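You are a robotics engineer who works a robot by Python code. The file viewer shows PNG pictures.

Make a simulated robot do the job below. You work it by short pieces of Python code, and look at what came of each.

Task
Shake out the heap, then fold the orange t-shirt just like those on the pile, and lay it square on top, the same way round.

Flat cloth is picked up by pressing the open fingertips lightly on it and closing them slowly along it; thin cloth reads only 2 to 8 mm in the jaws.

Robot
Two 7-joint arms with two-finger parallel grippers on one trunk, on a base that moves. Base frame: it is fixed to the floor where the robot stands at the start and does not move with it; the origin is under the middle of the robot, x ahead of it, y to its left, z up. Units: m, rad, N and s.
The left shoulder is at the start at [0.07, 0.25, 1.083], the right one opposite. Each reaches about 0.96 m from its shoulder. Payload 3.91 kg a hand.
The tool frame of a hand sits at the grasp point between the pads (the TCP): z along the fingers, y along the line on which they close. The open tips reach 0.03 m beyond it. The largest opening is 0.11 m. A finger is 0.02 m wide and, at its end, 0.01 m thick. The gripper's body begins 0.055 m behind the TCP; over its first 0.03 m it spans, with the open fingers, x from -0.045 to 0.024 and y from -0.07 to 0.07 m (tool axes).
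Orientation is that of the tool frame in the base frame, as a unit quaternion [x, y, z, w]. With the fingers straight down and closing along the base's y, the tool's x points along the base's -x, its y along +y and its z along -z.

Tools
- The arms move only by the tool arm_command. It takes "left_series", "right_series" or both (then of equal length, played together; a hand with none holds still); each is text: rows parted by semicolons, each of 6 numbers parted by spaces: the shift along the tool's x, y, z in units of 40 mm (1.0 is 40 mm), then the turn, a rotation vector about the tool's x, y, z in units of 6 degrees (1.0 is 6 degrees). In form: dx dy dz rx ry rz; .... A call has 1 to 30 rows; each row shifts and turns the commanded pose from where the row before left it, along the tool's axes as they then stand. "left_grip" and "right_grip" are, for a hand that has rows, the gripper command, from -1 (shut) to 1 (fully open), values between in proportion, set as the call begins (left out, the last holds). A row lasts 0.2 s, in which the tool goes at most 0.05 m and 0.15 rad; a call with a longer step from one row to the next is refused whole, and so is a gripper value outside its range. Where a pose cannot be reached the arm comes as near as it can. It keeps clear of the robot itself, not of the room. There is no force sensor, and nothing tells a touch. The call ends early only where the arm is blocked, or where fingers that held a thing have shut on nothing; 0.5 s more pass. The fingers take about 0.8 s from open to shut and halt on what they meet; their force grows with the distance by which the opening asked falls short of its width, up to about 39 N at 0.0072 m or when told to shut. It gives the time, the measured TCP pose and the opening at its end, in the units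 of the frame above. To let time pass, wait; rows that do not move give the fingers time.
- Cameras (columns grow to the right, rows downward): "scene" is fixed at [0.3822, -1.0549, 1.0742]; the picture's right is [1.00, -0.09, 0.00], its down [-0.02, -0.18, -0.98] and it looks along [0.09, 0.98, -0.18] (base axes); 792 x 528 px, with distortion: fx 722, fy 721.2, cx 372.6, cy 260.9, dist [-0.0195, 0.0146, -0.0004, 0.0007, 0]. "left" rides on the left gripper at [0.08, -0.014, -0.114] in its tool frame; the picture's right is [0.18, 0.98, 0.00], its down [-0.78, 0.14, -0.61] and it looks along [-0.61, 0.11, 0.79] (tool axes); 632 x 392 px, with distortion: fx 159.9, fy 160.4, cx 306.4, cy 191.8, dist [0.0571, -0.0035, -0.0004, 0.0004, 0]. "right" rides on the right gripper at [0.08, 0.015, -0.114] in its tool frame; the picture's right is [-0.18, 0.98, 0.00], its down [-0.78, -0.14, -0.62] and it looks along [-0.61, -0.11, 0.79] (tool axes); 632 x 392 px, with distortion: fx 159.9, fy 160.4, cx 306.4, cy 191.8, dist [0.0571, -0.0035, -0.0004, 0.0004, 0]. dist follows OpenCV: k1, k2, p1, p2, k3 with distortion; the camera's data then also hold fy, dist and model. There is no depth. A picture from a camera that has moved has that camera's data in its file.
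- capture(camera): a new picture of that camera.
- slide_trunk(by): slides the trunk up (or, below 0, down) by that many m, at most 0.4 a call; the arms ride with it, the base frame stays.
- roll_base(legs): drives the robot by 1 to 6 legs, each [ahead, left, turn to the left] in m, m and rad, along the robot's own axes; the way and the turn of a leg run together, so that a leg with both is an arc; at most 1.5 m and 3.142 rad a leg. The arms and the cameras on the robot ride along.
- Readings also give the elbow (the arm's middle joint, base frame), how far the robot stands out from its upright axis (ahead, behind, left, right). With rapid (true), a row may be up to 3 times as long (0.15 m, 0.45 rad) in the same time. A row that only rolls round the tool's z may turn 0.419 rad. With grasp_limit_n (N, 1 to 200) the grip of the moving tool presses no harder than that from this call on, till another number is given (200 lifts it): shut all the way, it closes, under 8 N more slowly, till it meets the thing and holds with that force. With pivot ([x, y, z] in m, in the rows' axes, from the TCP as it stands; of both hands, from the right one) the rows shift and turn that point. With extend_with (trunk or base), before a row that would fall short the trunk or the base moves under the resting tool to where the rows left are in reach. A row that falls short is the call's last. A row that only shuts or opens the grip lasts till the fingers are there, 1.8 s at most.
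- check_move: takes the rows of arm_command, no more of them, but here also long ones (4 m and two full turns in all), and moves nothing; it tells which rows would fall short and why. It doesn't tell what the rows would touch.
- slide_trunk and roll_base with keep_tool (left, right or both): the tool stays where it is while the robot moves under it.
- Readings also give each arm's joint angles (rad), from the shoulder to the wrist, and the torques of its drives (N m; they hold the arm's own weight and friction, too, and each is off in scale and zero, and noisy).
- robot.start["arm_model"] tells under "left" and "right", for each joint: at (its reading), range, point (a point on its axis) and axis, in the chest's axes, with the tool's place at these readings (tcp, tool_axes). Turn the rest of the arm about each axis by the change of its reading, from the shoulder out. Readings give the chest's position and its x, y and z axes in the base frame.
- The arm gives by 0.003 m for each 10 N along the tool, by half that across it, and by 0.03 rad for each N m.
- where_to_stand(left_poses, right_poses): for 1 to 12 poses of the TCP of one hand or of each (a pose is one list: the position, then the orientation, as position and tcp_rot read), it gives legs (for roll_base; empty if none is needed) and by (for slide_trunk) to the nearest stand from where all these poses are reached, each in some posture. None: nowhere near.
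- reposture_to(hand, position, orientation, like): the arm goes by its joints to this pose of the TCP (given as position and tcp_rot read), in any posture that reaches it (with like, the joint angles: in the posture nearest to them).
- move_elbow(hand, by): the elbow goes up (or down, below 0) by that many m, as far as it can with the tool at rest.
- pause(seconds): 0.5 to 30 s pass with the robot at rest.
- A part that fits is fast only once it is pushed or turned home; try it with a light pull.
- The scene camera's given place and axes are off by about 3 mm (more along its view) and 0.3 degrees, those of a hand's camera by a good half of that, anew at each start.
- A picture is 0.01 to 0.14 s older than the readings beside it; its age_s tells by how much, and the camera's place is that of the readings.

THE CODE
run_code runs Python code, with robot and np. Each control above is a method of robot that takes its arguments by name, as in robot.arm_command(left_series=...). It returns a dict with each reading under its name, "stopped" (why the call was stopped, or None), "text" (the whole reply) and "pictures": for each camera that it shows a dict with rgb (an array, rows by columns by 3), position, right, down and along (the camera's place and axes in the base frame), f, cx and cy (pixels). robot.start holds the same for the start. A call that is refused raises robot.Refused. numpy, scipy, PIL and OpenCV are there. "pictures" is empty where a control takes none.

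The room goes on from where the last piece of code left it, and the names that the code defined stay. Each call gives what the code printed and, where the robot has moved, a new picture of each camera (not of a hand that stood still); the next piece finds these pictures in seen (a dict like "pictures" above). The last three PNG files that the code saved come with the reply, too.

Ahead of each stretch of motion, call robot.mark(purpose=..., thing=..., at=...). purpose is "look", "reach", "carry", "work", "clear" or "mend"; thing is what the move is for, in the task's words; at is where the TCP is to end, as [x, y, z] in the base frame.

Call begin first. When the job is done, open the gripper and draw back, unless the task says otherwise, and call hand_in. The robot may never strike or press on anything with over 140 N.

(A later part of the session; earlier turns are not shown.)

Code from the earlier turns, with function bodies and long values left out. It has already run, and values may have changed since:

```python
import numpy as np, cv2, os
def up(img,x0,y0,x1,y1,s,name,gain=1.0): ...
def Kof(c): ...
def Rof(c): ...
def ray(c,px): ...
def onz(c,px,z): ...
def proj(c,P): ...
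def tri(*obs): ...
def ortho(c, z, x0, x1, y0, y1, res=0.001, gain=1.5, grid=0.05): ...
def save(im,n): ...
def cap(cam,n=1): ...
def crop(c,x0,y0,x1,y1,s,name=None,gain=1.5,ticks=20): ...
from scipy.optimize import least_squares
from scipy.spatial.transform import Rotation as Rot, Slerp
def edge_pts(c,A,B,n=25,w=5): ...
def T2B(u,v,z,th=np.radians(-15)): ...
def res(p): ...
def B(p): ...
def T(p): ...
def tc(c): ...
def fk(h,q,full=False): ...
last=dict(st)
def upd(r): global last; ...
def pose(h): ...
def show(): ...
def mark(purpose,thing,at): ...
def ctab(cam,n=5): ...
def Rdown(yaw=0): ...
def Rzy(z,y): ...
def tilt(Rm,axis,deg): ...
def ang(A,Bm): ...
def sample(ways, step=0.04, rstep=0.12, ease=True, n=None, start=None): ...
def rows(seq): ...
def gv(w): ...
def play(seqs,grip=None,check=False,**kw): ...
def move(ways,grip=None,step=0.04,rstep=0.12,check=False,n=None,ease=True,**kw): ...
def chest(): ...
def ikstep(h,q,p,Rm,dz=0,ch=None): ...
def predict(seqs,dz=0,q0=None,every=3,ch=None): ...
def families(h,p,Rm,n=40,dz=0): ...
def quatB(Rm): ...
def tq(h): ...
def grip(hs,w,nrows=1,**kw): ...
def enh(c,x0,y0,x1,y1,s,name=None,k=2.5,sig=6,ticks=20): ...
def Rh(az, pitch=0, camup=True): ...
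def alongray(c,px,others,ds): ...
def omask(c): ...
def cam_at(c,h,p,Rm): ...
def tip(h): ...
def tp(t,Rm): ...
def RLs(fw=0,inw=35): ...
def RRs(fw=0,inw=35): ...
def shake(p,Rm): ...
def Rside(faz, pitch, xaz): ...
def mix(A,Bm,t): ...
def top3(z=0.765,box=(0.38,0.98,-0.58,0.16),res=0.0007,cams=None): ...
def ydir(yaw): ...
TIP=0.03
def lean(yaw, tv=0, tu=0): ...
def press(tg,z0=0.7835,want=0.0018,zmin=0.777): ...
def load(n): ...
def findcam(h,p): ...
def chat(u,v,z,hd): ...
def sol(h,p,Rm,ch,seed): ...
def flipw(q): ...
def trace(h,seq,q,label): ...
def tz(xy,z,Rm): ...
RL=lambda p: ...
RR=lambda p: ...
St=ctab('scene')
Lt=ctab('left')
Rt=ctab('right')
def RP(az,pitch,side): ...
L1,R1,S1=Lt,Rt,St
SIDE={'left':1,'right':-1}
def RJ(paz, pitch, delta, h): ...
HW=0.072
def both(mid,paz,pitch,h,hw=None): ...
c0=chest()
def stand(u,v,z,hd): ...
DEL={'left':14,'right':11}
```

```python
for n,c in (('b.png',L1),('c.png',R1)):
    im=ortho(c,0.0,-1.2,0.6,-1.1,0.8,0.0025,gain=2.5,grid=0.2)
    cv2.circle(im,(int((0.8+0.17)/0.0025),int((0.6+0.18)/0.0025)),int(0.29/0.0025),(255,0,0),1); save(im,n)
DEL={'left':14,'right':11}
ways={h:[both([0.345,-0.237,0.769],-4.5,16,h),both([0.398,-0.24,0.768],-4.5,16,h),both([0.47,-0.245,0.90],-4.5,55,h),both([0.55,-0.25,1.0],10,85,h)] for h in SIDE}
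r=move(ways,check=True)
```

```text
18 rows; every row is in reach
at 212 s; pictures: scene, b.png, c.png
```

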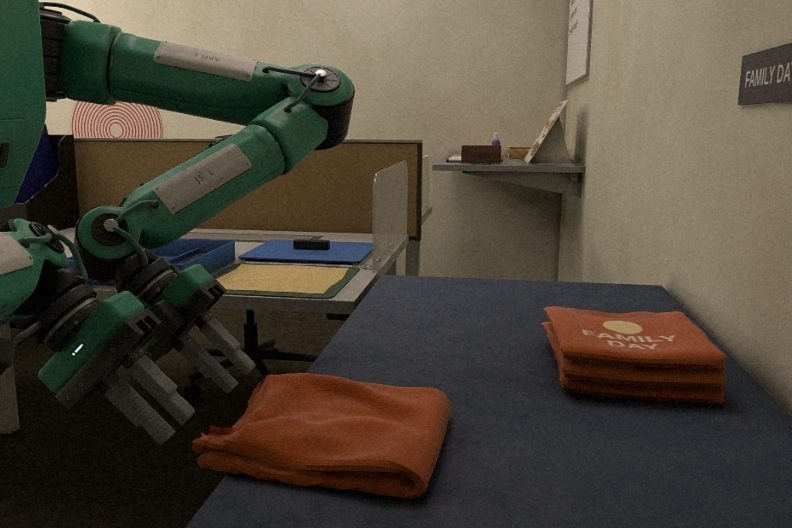

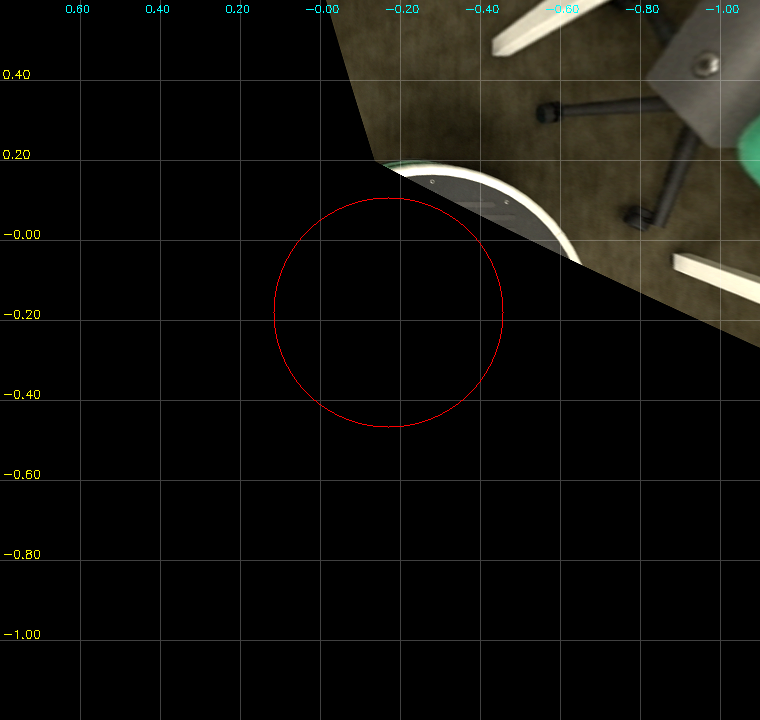

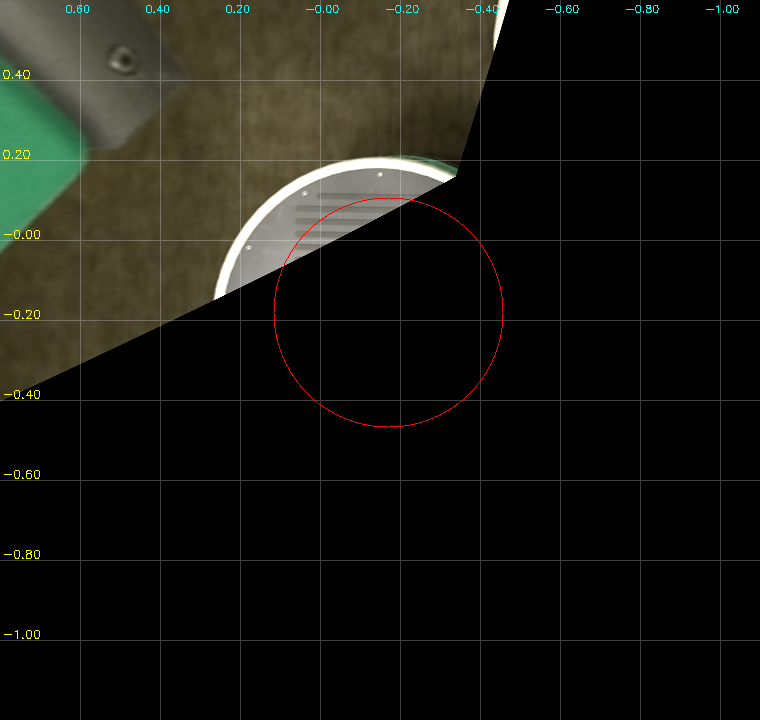

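```python
mark('reach','orange t-shirt: the folded shirt\'s open end',both([0.398,-0.24,0.768],-4.5,16,'left')[0]*0.5+both([0.398,-0.24,0.768],-4.5,16,'right')[0]*0.5)
ways={h:[both([0.349,-0.237,0.769],-4.5,17,h)] for h in SIDE}
r=move(ways,grip={'left':0.066,'right':0.066},rstep=0.09)
show(); print(tip('left').round(4),tip('right').round(4))
St=ctab('scene');Lt=ctab('left');Rt=ctab('right')
enh(St,110,330,440,528,3.4,'a.png',k=1.2)
crop(Lt,230,80,400,220,6,'b.png',1.7)
crop(Rt,210,80,380,220,6,'c.png',1.7)
```

```text
left p [ 0.3274 -0.1556  0.7768] z [ 0.91 -0.31 -0.29] y [ 0.3  -0.02  0.95] w 0.0661 q [ 1.14  0.44 -2.35  2.17 -0.6  -1.66  0.55] elb [0.32 0.19 1.  ]
right p [ 0.3155 -0.301   0.7777] z [ 0.92 -0.27 -0.29] y [-0.3   0.02 -0.96] w 0.0662 q [ 0.6   0.42 -1.76  2.08 -0.73 -2.02  0.1 ] elb [ 0.2  -0.62  0.86]
clock 214.0 stopped None chest [-0.076 -0.22   1.168]
[ 0.3546 -0.1648  0.7681] [ 0.343 -0.309  0.769]
at 214 s; pictures: scene, right, left, a.png, b.png, c.png
```

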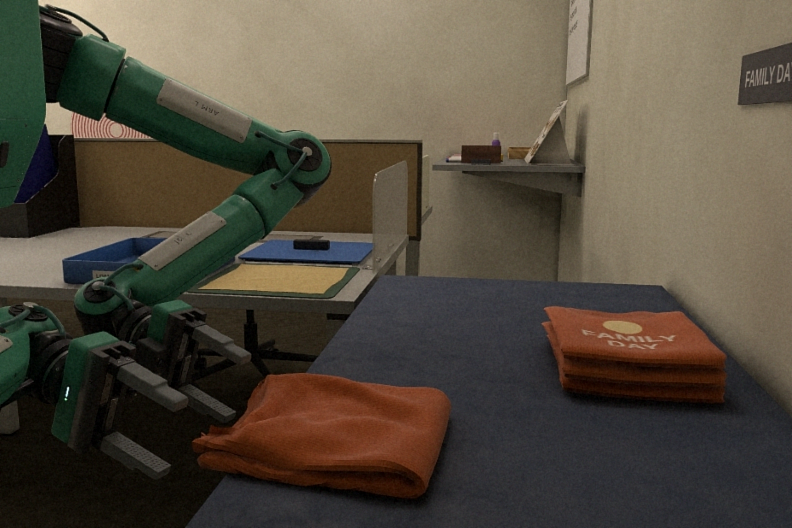

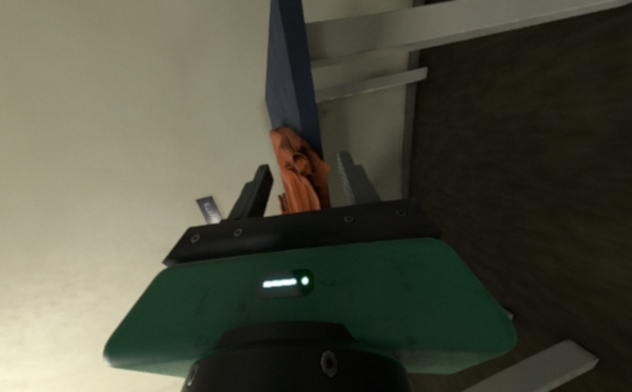

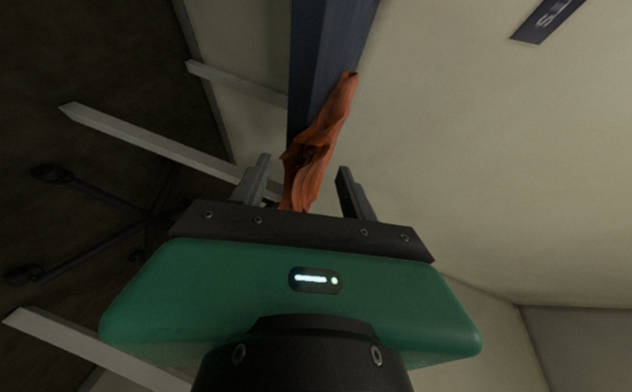

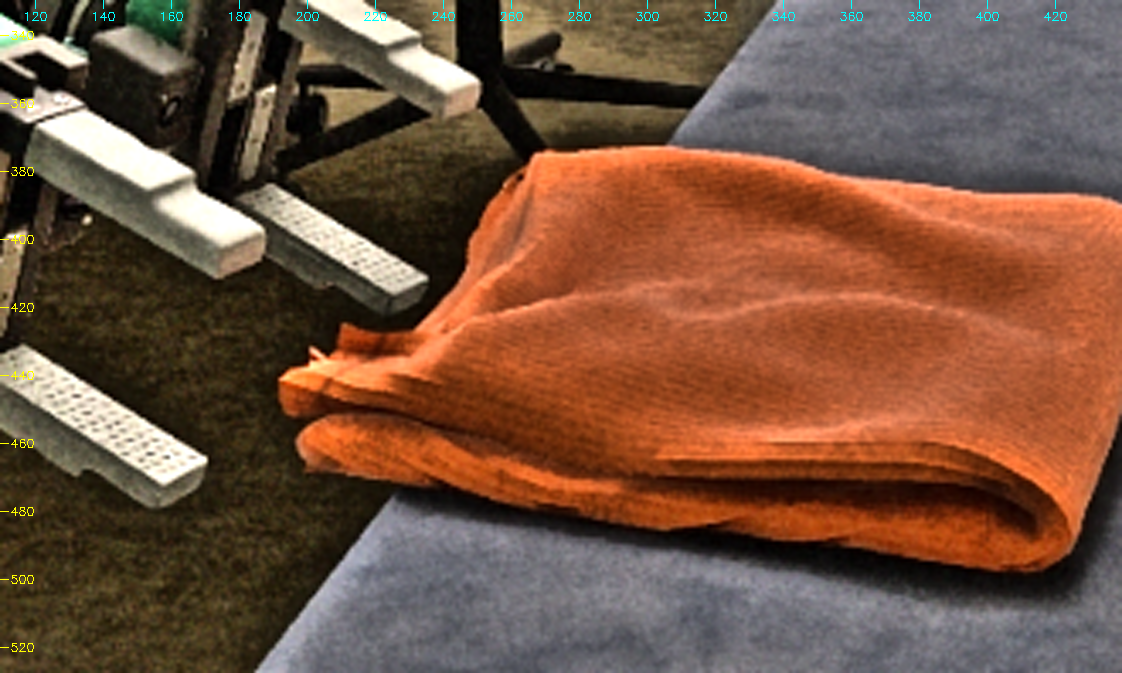

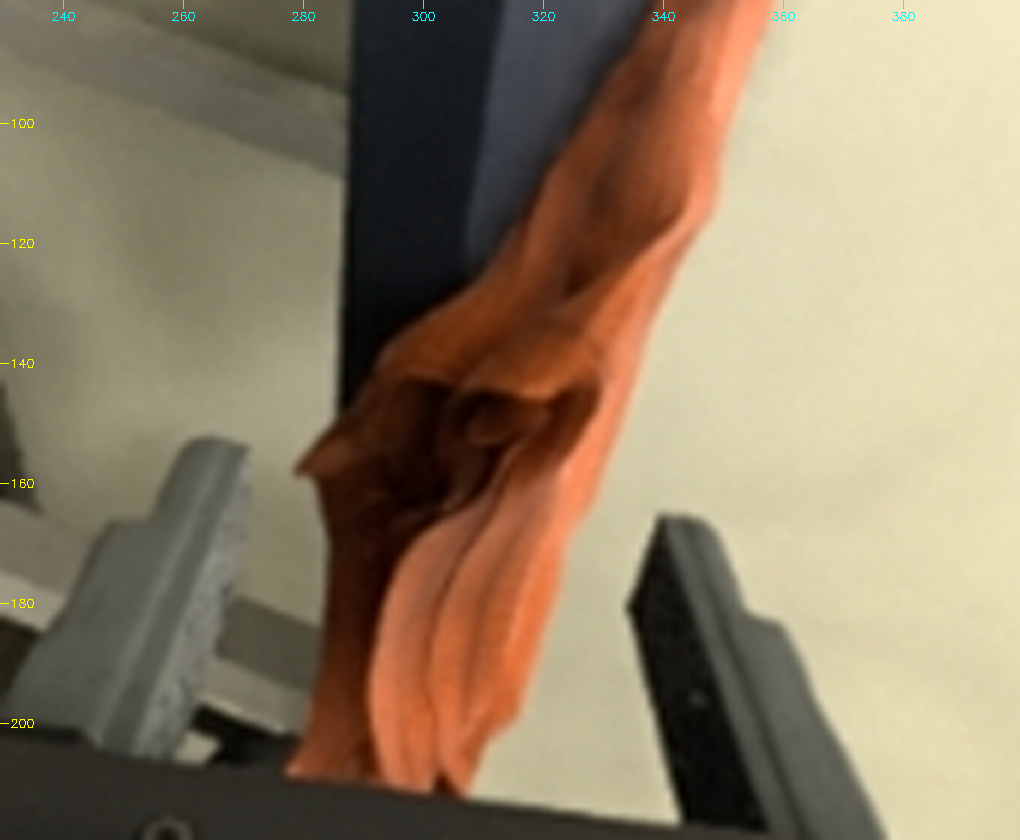

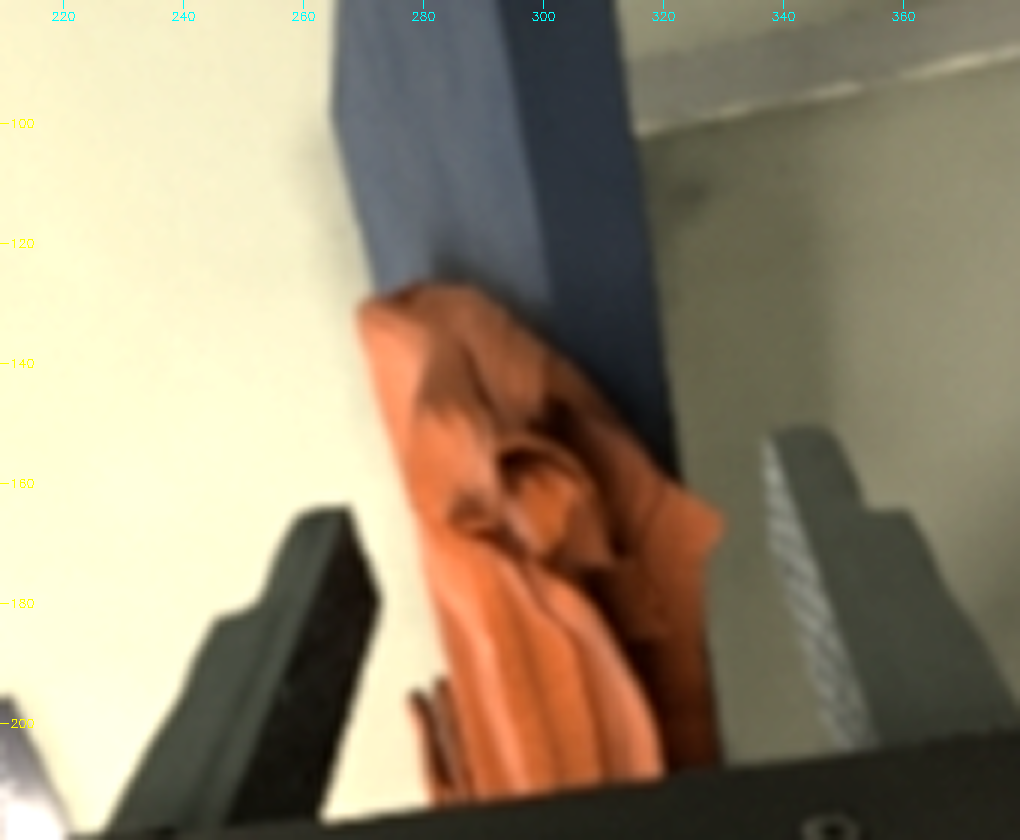

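```python
print('L neck',tri((L1,(278.5,155.5)),(Lt,(279,157.5))))
print('R neck',tri((R1,(327,157)),(Rt,(330,166.5))))
print('L hem side-lowest',tri((L1,(303,139.5)),(Lt,(305,143))),'L hem top',tri((L1,(323,145)),(Lt,(329,143.5))))
print('L shoulder',tri((L1,(297,141)),(Lt,(299,143))))
print('R hem top',tri((R1,(296,156)),(Rt,(293,157))),'R sh top',tri((R1,(295,144)),(Rt,(300,146))))
def edgefit(cs,pxs):
    def f(x):
        o=[]
        for c,pp in zip(cs,pxs):
            for px in pp:
                d=ray(c,px); d=d[1] if isinstance(d,tuple) else d
                a=np.array([d[0],d[2]]);a/=np.linalg.norm(a); w=np.array([x[0]-c['position'][0],x[1]-c['position'][2]])
                o.append(a[0]*w[1]-a[1]*w[0])
        return o
    s=least_squares(f,[0.4,0.76]); return s.x.round(4),np.round(s.fun,4)
print('edge L',edgefit((L1,Lt),([(311,129),(314.3,110)],[(307.5,120),(313,80)])))
print('edge R',edgefit((R1,Rt),([(286,123),(284.5,115)],[(301.5,128),(292,80)])))
for c,n in((Lt,'L'),(Rt,'R')): print(n,c['position'].round(3))
```

```text
L neck (array([ 0.3728, -0.1865,  0.728 ]), [0.0009, 0.0009])
R neck (array([ 0.3661, -0.2972,  0.7356]), [0.0007, 0.0007])
L hem side-lowest (array([ 0.3808, -0.1571,  0.7557]), [0.0008, 0.0008]) L hem top (array([ 0.3881, -0.1541,  0.7793]), [0.0003, 0.0003])
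L shoulder (array([ 0.3803, -0.1608,  0.7486]), [0.0003, 0.0003])
R hem top (array([ 0.3738, -0.3166,  0.7761]), [0.0011, 0.0011]) R sh top (array([ 0.3863, -0.3245,  0.7638]), [0.0024, 0.0024])
edge L (array([0.4007, 0.7483]), array([-0.0002,  0.0002, -0.0004,  0.0004]))
edge R (array([0.4143, 0.7504]), array([-0.0003,  0.0003,  0.0004, -0.0004]))
L [ 0.244 -0.045  0.79 ]
R [ 0.187 -0.347  0.802]
at 214 s; pictures: none, as the robot has not moved
```

```python
def fpts(h,p=None,Rm=None,w=None):
    if p is None: p,Rm=pose(h)
    w=w if w is not None else last[h+'_grip_width']; t=p+Rm[:,2]*TIP
    return [np.array([t+Rm[:,1]*s*(w/2+k)+Rm[:,0]*x for k,x in((0,-.01),(0,.01),(.01,.01),(.01,-.01))]) for s in(-1,1)]
def draw(c,box,s,polys,name,gain=1.8):
    im=crop(c,*box,s,None,gain)
    for P,col in polys:
        uv=proj(c,np.array(P)); q=((uv-np.array(box[:2])+0.5)*s).round().astype(np.int32)
        cv2.polylines(im,[q],len(P)==4,col,1)
    save(im,name)
edge=[[0.403,v,0.758] for v in np.linspace(-0.476,0.3,40)]
pol=[(P,(0,255,0)) for h in SIDE for P in fpts(h)]
draw(St,(130,330,330,510),5.5,pol+[(edge,(255,255,0))],'a.png')
edge2=[[0.403,v,0.758] for v in np.linspace(-0.3,0.1,40)]
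draw(Lt,(230,20,400,220),4.5,[(P,(0,255,0)) for P in fpts('left')]+[(edge2,(255,255,0))],'b.png')
edge2=[[0.403,v,0.758] for v in np.linspace(-0.476,-0.2,40)]
draw(Rt,(210,0,380,220),4.5,[(P,(0,255,0)) for P in fpts('right')]+[(edge2,(255,255,0))],'c.png')
```

```text
at 214 s; pictures: a.png, b.png, c.png
```

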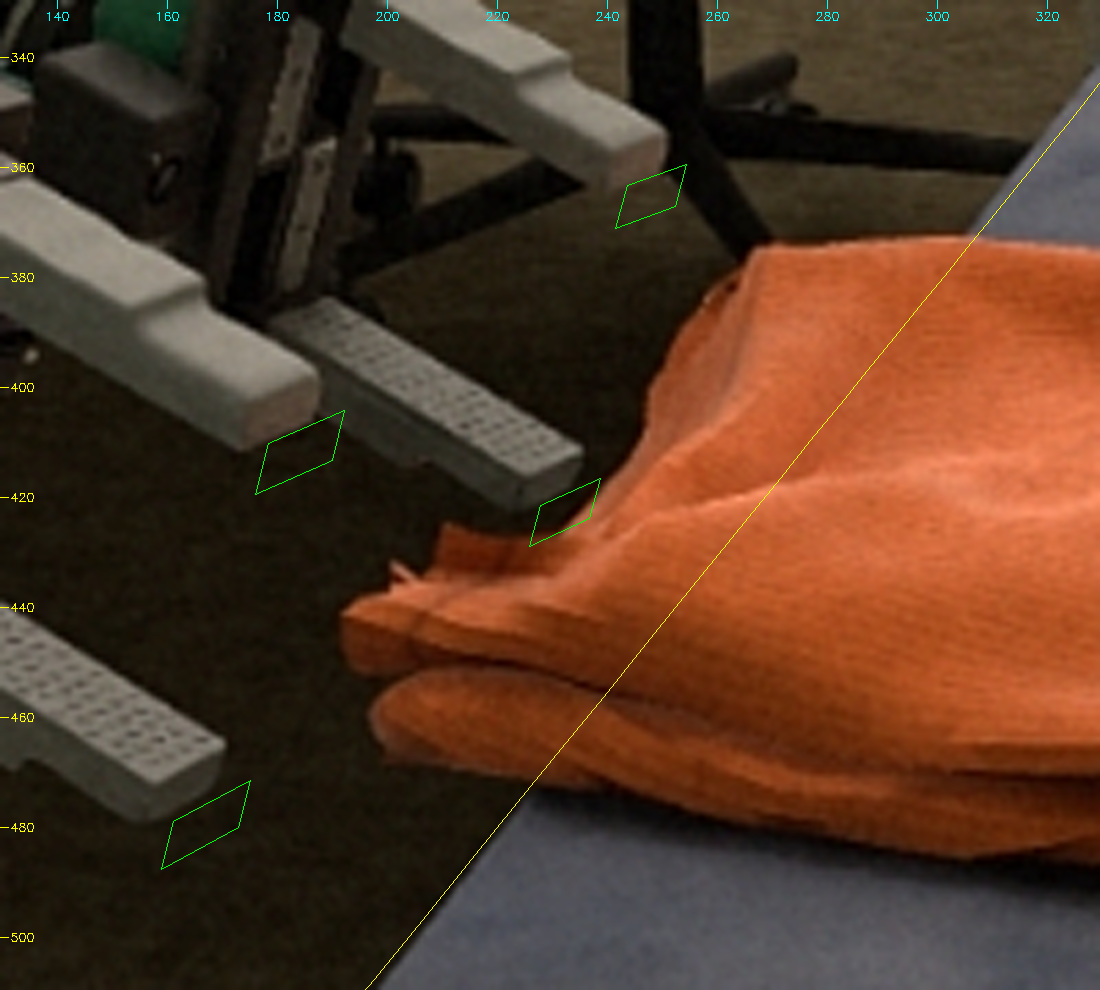

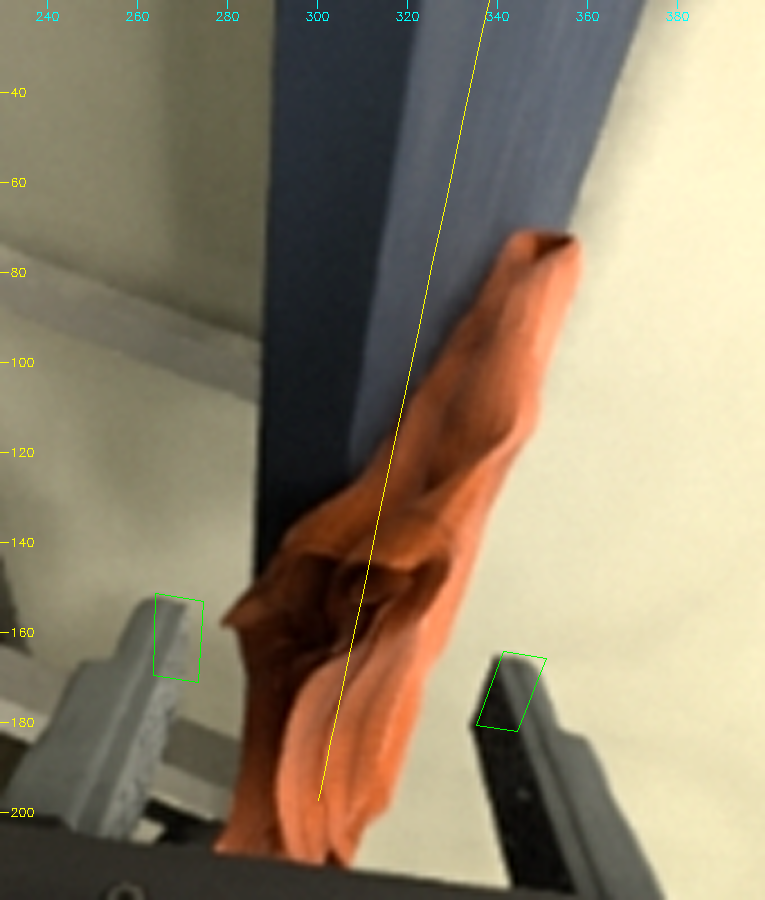

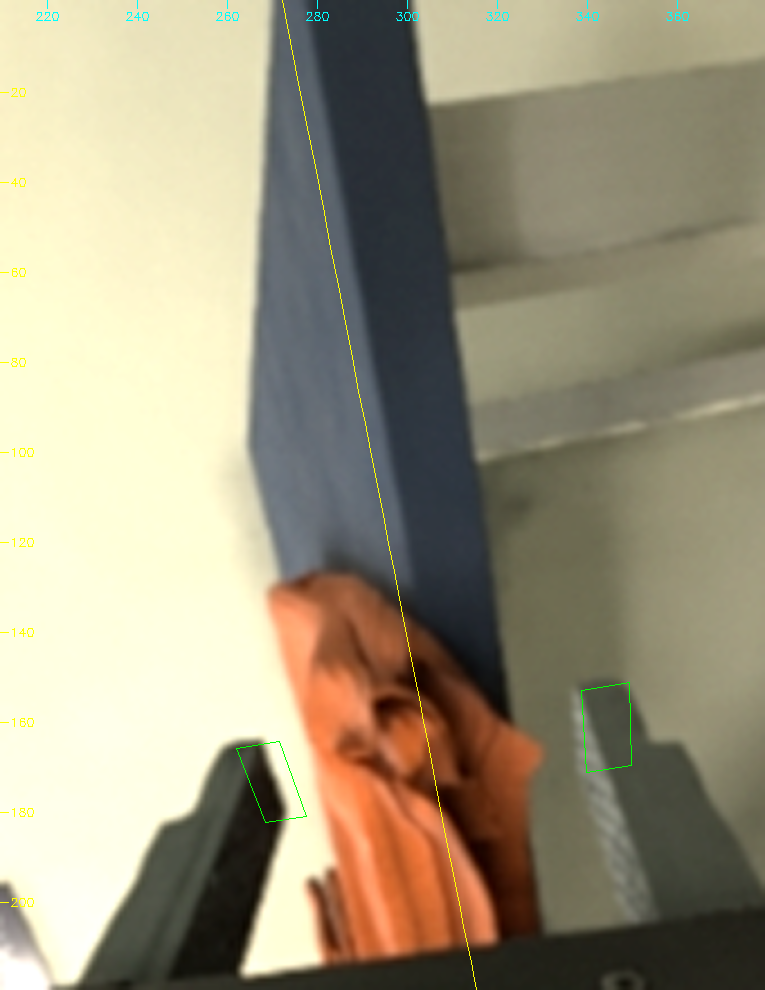

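```python
PG={'left':tp([0.400,-0.1675,0.763],RJ(-3.5,14,DEL['left'],'left')),'right':tp([0.397,-0.313,0.763],RJ(-3.5,15,DEL['right'],'right'))}
ways={'left':[tp([0.368,-0.1655,0.762],RJ(-4,16,DEL['left'],'left')),PG['left']],'right':[tp([0.357,-0.311,0.762],RJ(-4,16.5,DEL['right'],'right')),PG['right']]}
r=move(ways,check=True,step=0.012)
if 'every row' in r['text']:
    r=move(ways,grip={'left':0.074,'right':0.074},step=0.012)
show(); print(tip('left').round(4),tip('right').round(4))
St=ctab('scene');Lt=ctab('left');Rt=ctab('right')
enh(St,140,320,370,528,4.5,'a.png',k=1.2)
crop(Lt,230,80,400,220,6,'b.png',1.9)
crop(Rt,210,80,380,220,6,'c.png',1.9)
```

```text
6 rows; every row is in reach
left p [ 0.3724 -0.1576  0.7708] z [ 0.92 -0.3  -0.23] y [ 0.24 -0.02  0.97] w 0.0742 q [ 1.03  0.53 -2.17  2.07 -0.69 -1.48  0.46] elb [0.29 0.22 0.98]
right p [ 0.3688 -0.3053  0.7715] z [ 0.93 -0.25 -0.26] y [-0.26  0.02 -0.97] w 0.0742 q [ 0.5   0.46 -1.55  2.   -0.8  -1.79  0.03] elb [ 0.17 -0.63  0.85]
clock 215.6 stopped None chest [-0.076 -0.22   1.167]
[ 0.4001 -0.1668  0.7638] [ 0.3968 -0.3127  0.7638]
at 216 s; pictures: scene, right, left, a.png, b.png, c.png
```

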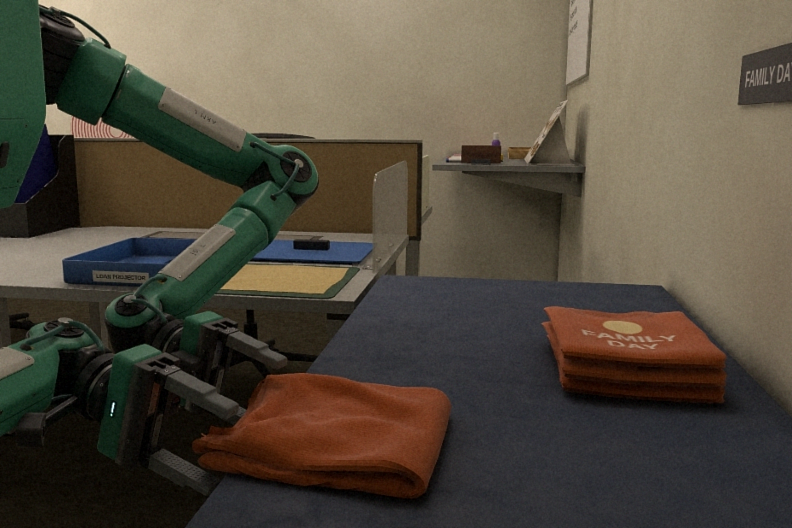

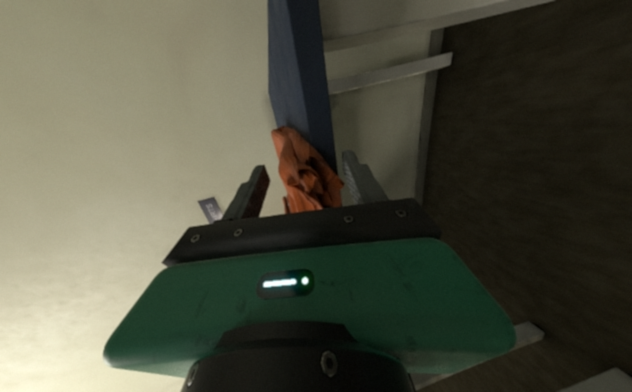

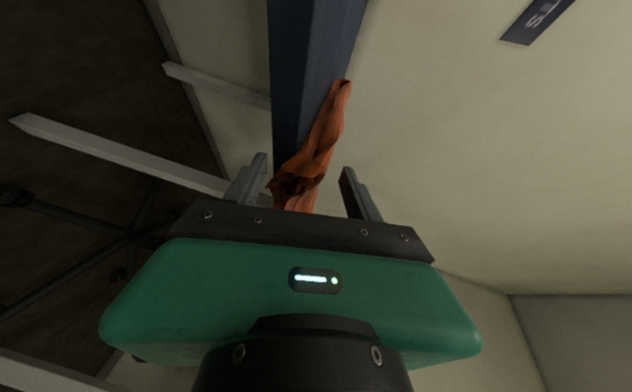

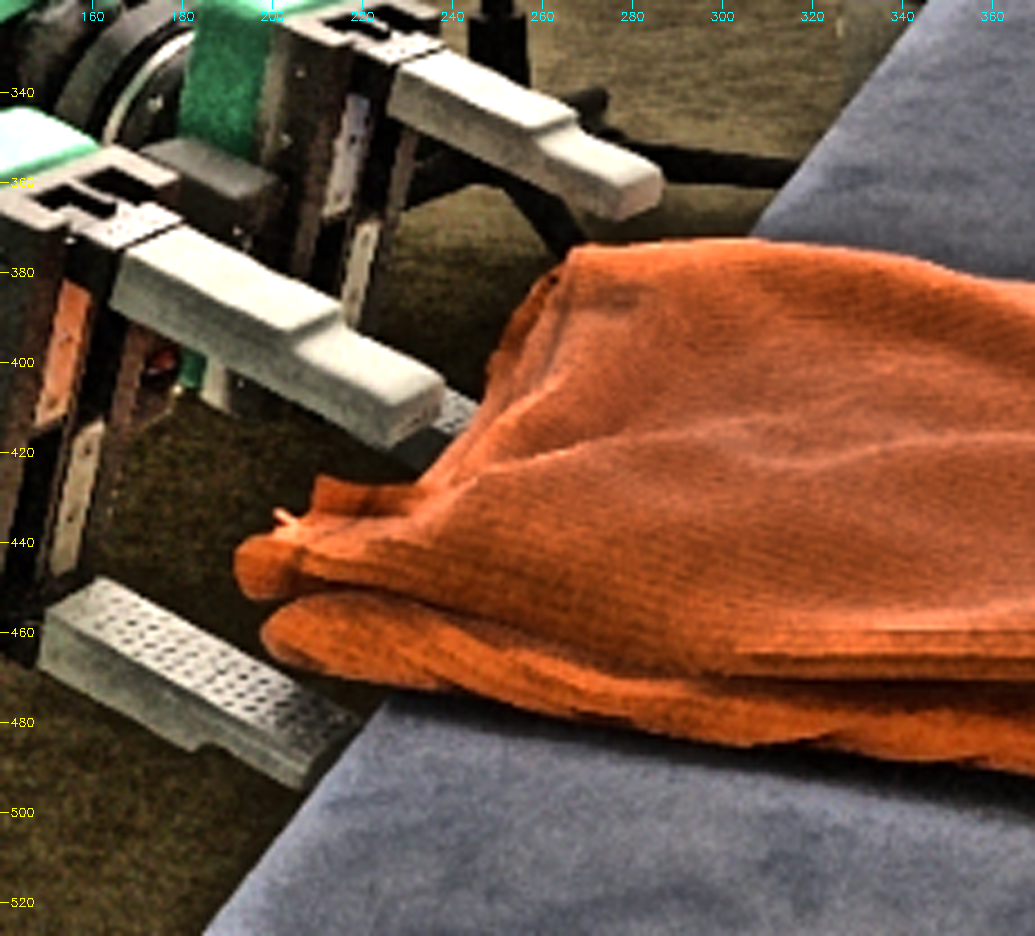

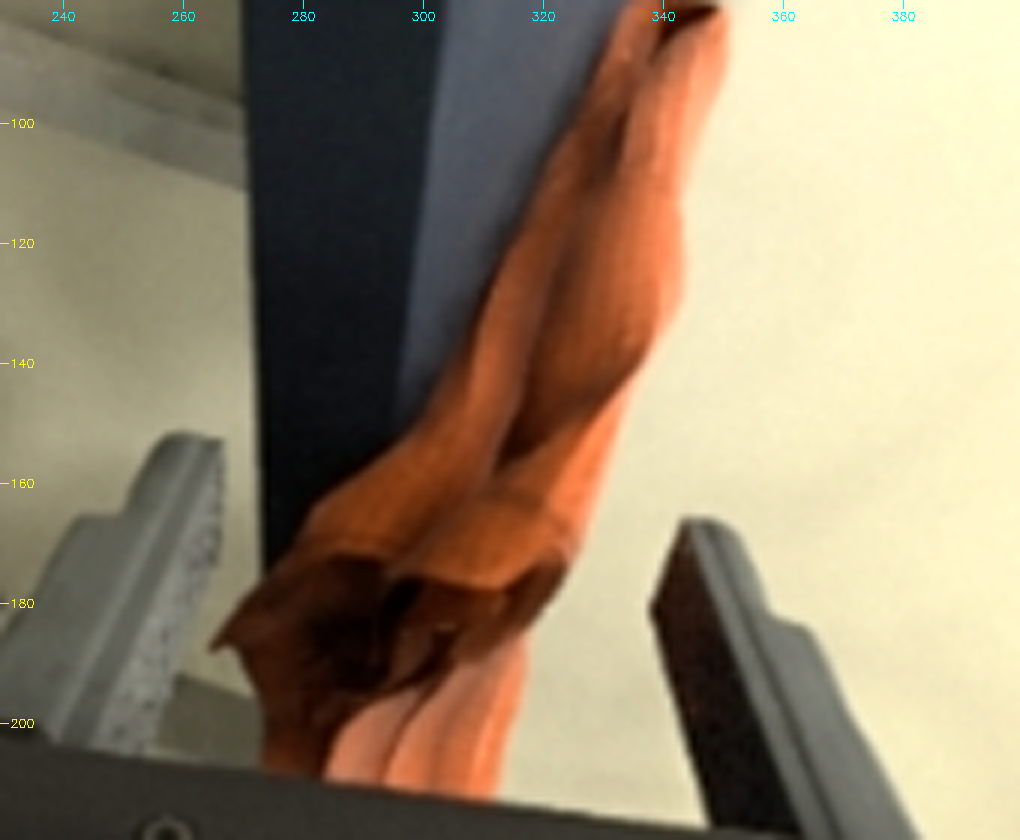

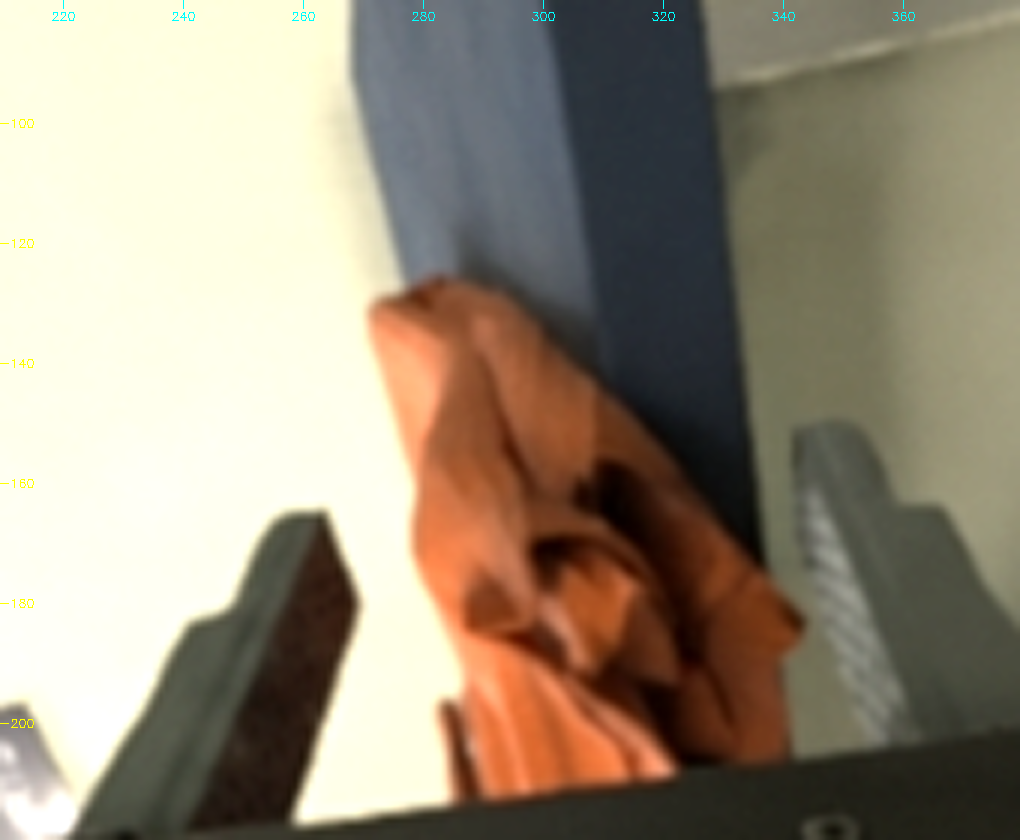

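```python
print('edge L',edgefit((L1,Lt),([(311,129),(314.3,110)],[(296.5,140),(303,80)])),'bottom',edgefit((L1,Lt),([(297,130),(299.5,110)],[(272.8,160),(269.7,80)])))
print('edge R',edgefit((R1,Rt),([(286,123),(284.5,115)],[(309,130),(301,80)])),'bottom',edgefit((R1,Rt),([(304,130),(301.5,115)],[(336,160),(326.5,80)])))
for h in SIDE:
    for w in (0.074,0.04,0.024,0.011):
        P=fpts(h,w=w); lo=min(P,key=lambda a:a[0,2]); print(h,w,'lower tip max u',lo[:,0].max().round(4),'z',lo[np.argmax(lo[:,0]),2].round(4))
```

```text
edge L (array([0.3998, 0.749 ]), array([-0.0002,  0.0002, -0.0002,  0.0002])) bottom (array([0.4005, 0.7262]), array([-0.0001,  0.0001, -0.0001,  0.0001]))
edge R (array([0.4164, 0.749 ]), array([-0.0003,  0.0003, -0.0004,  0.0004])) bottom (array([0.4122, 0.7256]), array([-0.0002,  0.0002,  0.    , -0.    ]))
left 0.074 lower tip max u 0.3942 z 0.7273
left 0.04 lower tip max u 0.3983 z 0.7438
left 0.024 lower tip max u 0.4002 z 0.7516
left 0.011 lower tip max u 0.4018 z 0.7579
right 0.074 lower tip max u 0.3897 z 0.7276
right 0.04 lower tip max u 0.3941 z 0.744
right 0.024 lower tip max u 0.3962 z 0.7518
right 0.011 lower tip max u 0.3979 z 0.758
at 216 s; pictures: none, as the robot has not moved
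```

```python
ways={h:[(pose(h)[0]+np.array([0,0,0.002]),pose(h)[1])] for h in SIDE}
r=move(ways,grip={'left':0,'right':0},n=8,ease=False,grasp_limit_n=7)
show(); print(tip('left').round(4),tip('right').round(4))
St=ctab('scene');Lt=ctab('left');Rt=ctab('right')
enh(St,140,320,470,528,3.3,'a.png',k=1.2)
crop(Lt,230,80,400,220,6,'b.png',1.9)
crop(Rt,210,80,380,220,6,'c.png',1.9)
```

```text
left p [ 0.3718 -0.158   0.7724] z [ 0.92 -0.3  -0.23] y [ 0.24 -0.02  0.97] w 0.0067 q [ 1.03  0.54 -2.16  2.08 -0.69 -1.48  0.45] elb [0.29 0.22 0.98]
right p [ 0.3689 -0.3051  0.7725] z [ 0.94 -0.25 -0.25] y [-0.26  0.02 -0.97] w 0.0092 q [ 0.5   0.46 -1.55  2.   -0.8  -1.79  0.02] elb [ 0.17 -0.63  0.84]
clock 221.8 stopped None chest [-0.076 -0.22   1.167]
[ 0.3995 -0.1671  0.7655] [ 0.3969 -0.3125  0.7649]
at 223 s; pictures: scene, right, left, a.png, b.png, c.png
```

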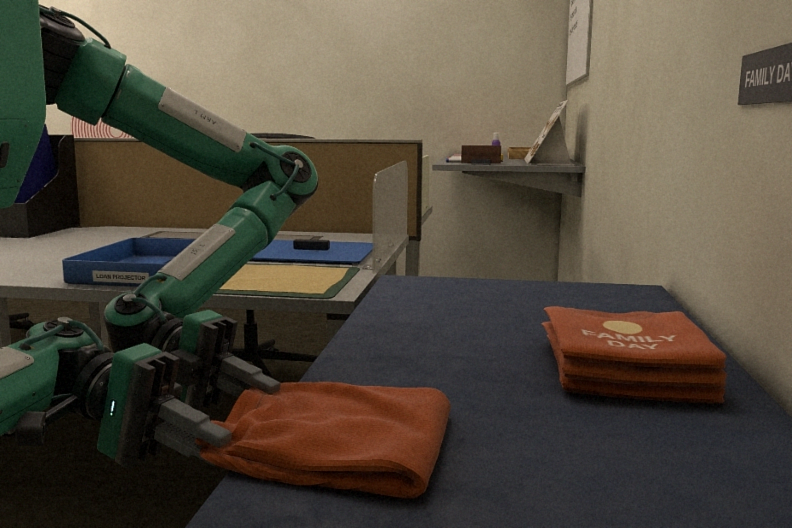

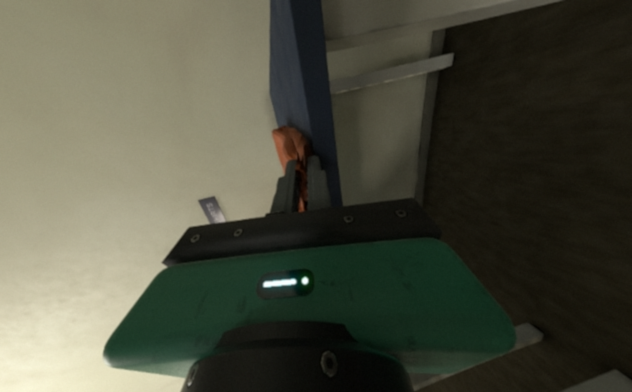

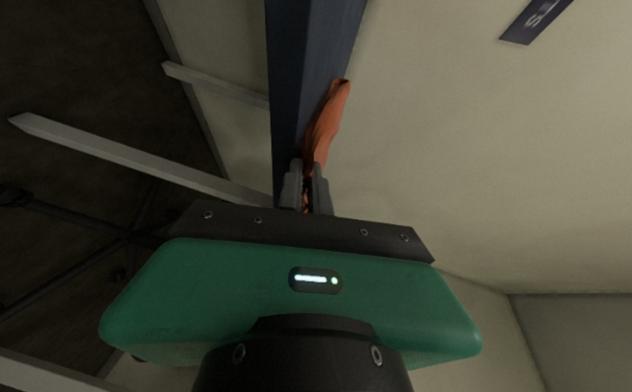

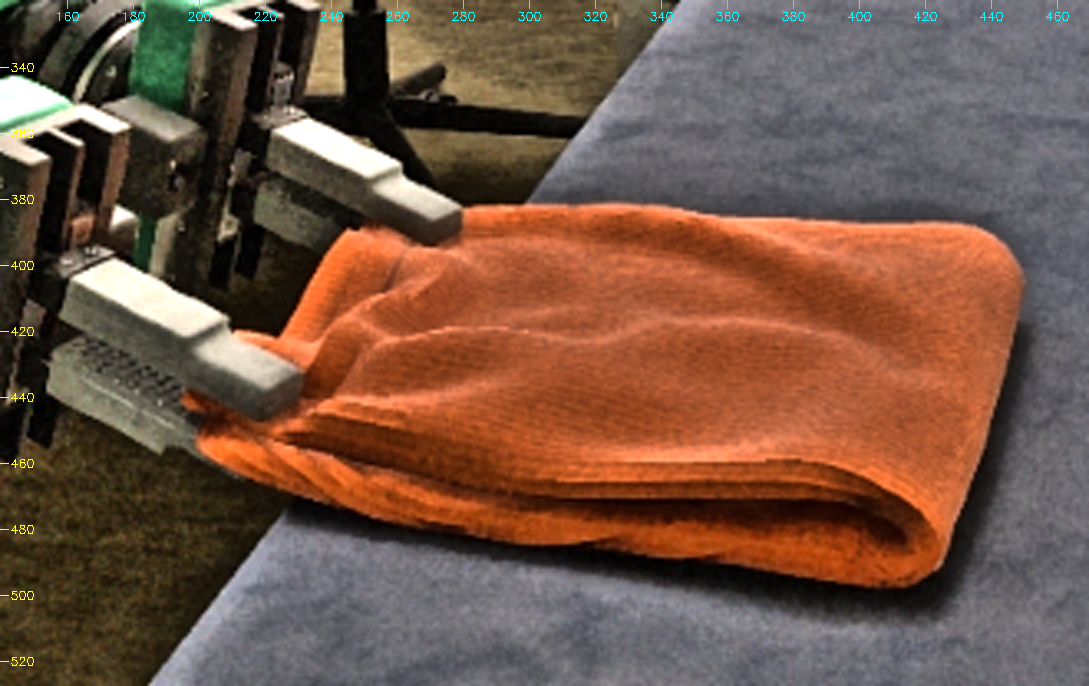

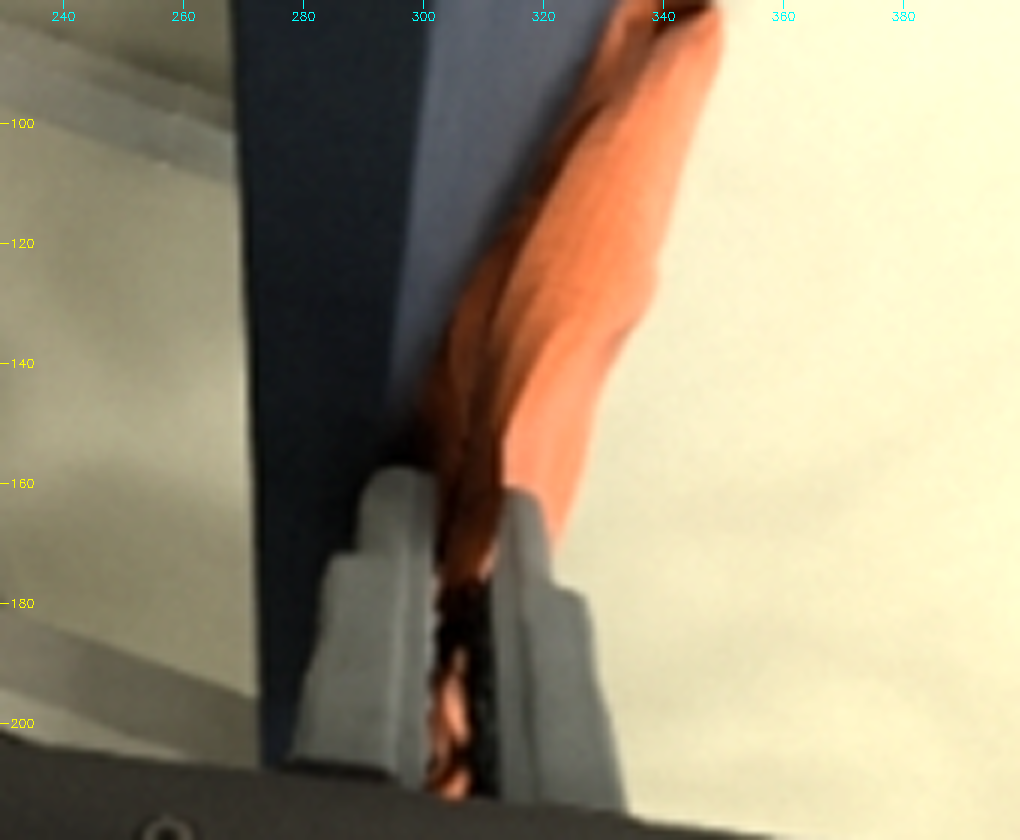

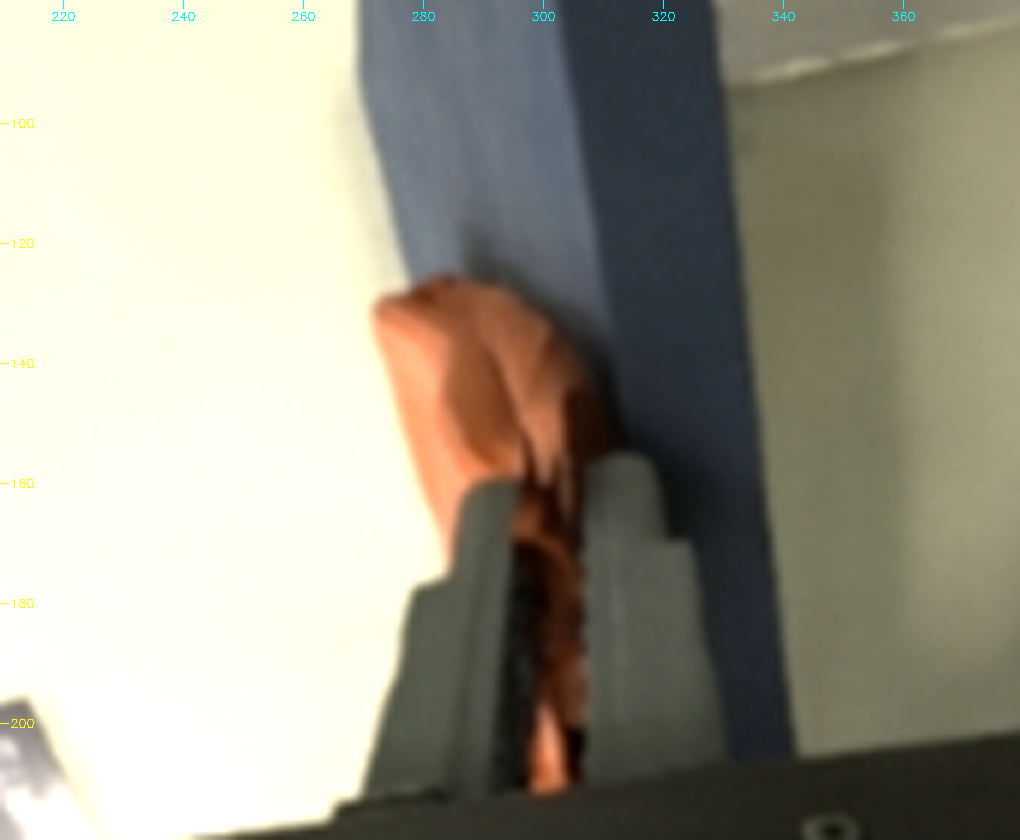

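```python
def FR(paz,pitch): return Rot.from_euler('ZY',[paz,pitch],degrees=True).as_matrix()
M0=(tip('left')+tip('right'))/2; F0=FR(-3,14.5)
REL={h:(F0.T@(pose(h)[0]-M0),F0.T@pose(h)[1]) for h in SIDE}
print(M0,[ (F0.T@(tip(h)-M0)).round(4) for h in SIDE])
def PK(mid,paz,pitch,h):
    F=FR(paz,pitch); return (np.array(mid,float)+F@REL[h][0],F@REL[h][1])
def pk(*ws): return {h:[PK(*w,h) for w in ws] for h in SIDE}
mark('carry','orange t-shirt: folded, onto the pile',[0.812,0.14,0.86])
full=pk(([0.399,-0.24,0.79],-3,20),([0.412,-0.241,0.835],-3,36),([0.44,-0.242,0.878],-3,52),([0.50,-0.245,0.935],-3,74),([0.555,-0.248,0.975],-3,87),([0.56,-0.25,1.01],5,90))
r=move(full,check=True)
if 'every row' in r['text']:
    r=move({h:w[:3] for h,w in full.items()},grip={'left':0,'right':0},step=0.016,rstep=0.08,grasp_limit_n=22)
show(); print(tip('left').round(4),tip('right').round(4))
St=ctab('scene');Lt=ctab('left');Rt=ctab('right')
enh(St,160,240,470,528,3.3,'a.png',k=1.2)
crop(Lt,200,60,430,220,4.5,'b.png',1.9)
crop(Rt,180,60,410,220,4.5,'c.png',1.9)
```

```text
[ 0.39820645 -0.23980687  0.76519132] [array([-0.0025,  0.0726, -0.0003]), array([ 0.0025, -0.0726,  0.0003])]
13 rows; every row is in reach
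left p [ 0.4242 -0.16    0.9018] z [ 0.59 -0.29 -0.75] y [ 0.78 -0.04  0.63] w 0.0067 q [ 1.47  0.64 -1.85  2.26  0.56 -1.18  0.17] elb [0.32 0.25 1.13]
right p [ 0.4207 -0.3076  0.8998] z [ 0.58 -0.23 -0.78] y [-0.79  0.05 -0.61] w 0.0068 q [ 0.32  0.02 -0.67  2.18 -0.41 -2.02 -1.01] elb [ 0.13 -0.47  0.79]
clock 225.0 stopped None chest [-0.075 -0.219  1.167]
[ 0.4419 -0.1686  0.8792] [ 0.4382 -0.3145  0.8765]
at 225 s; pictures: scene, right, left, a.png, b.png, c.png
```

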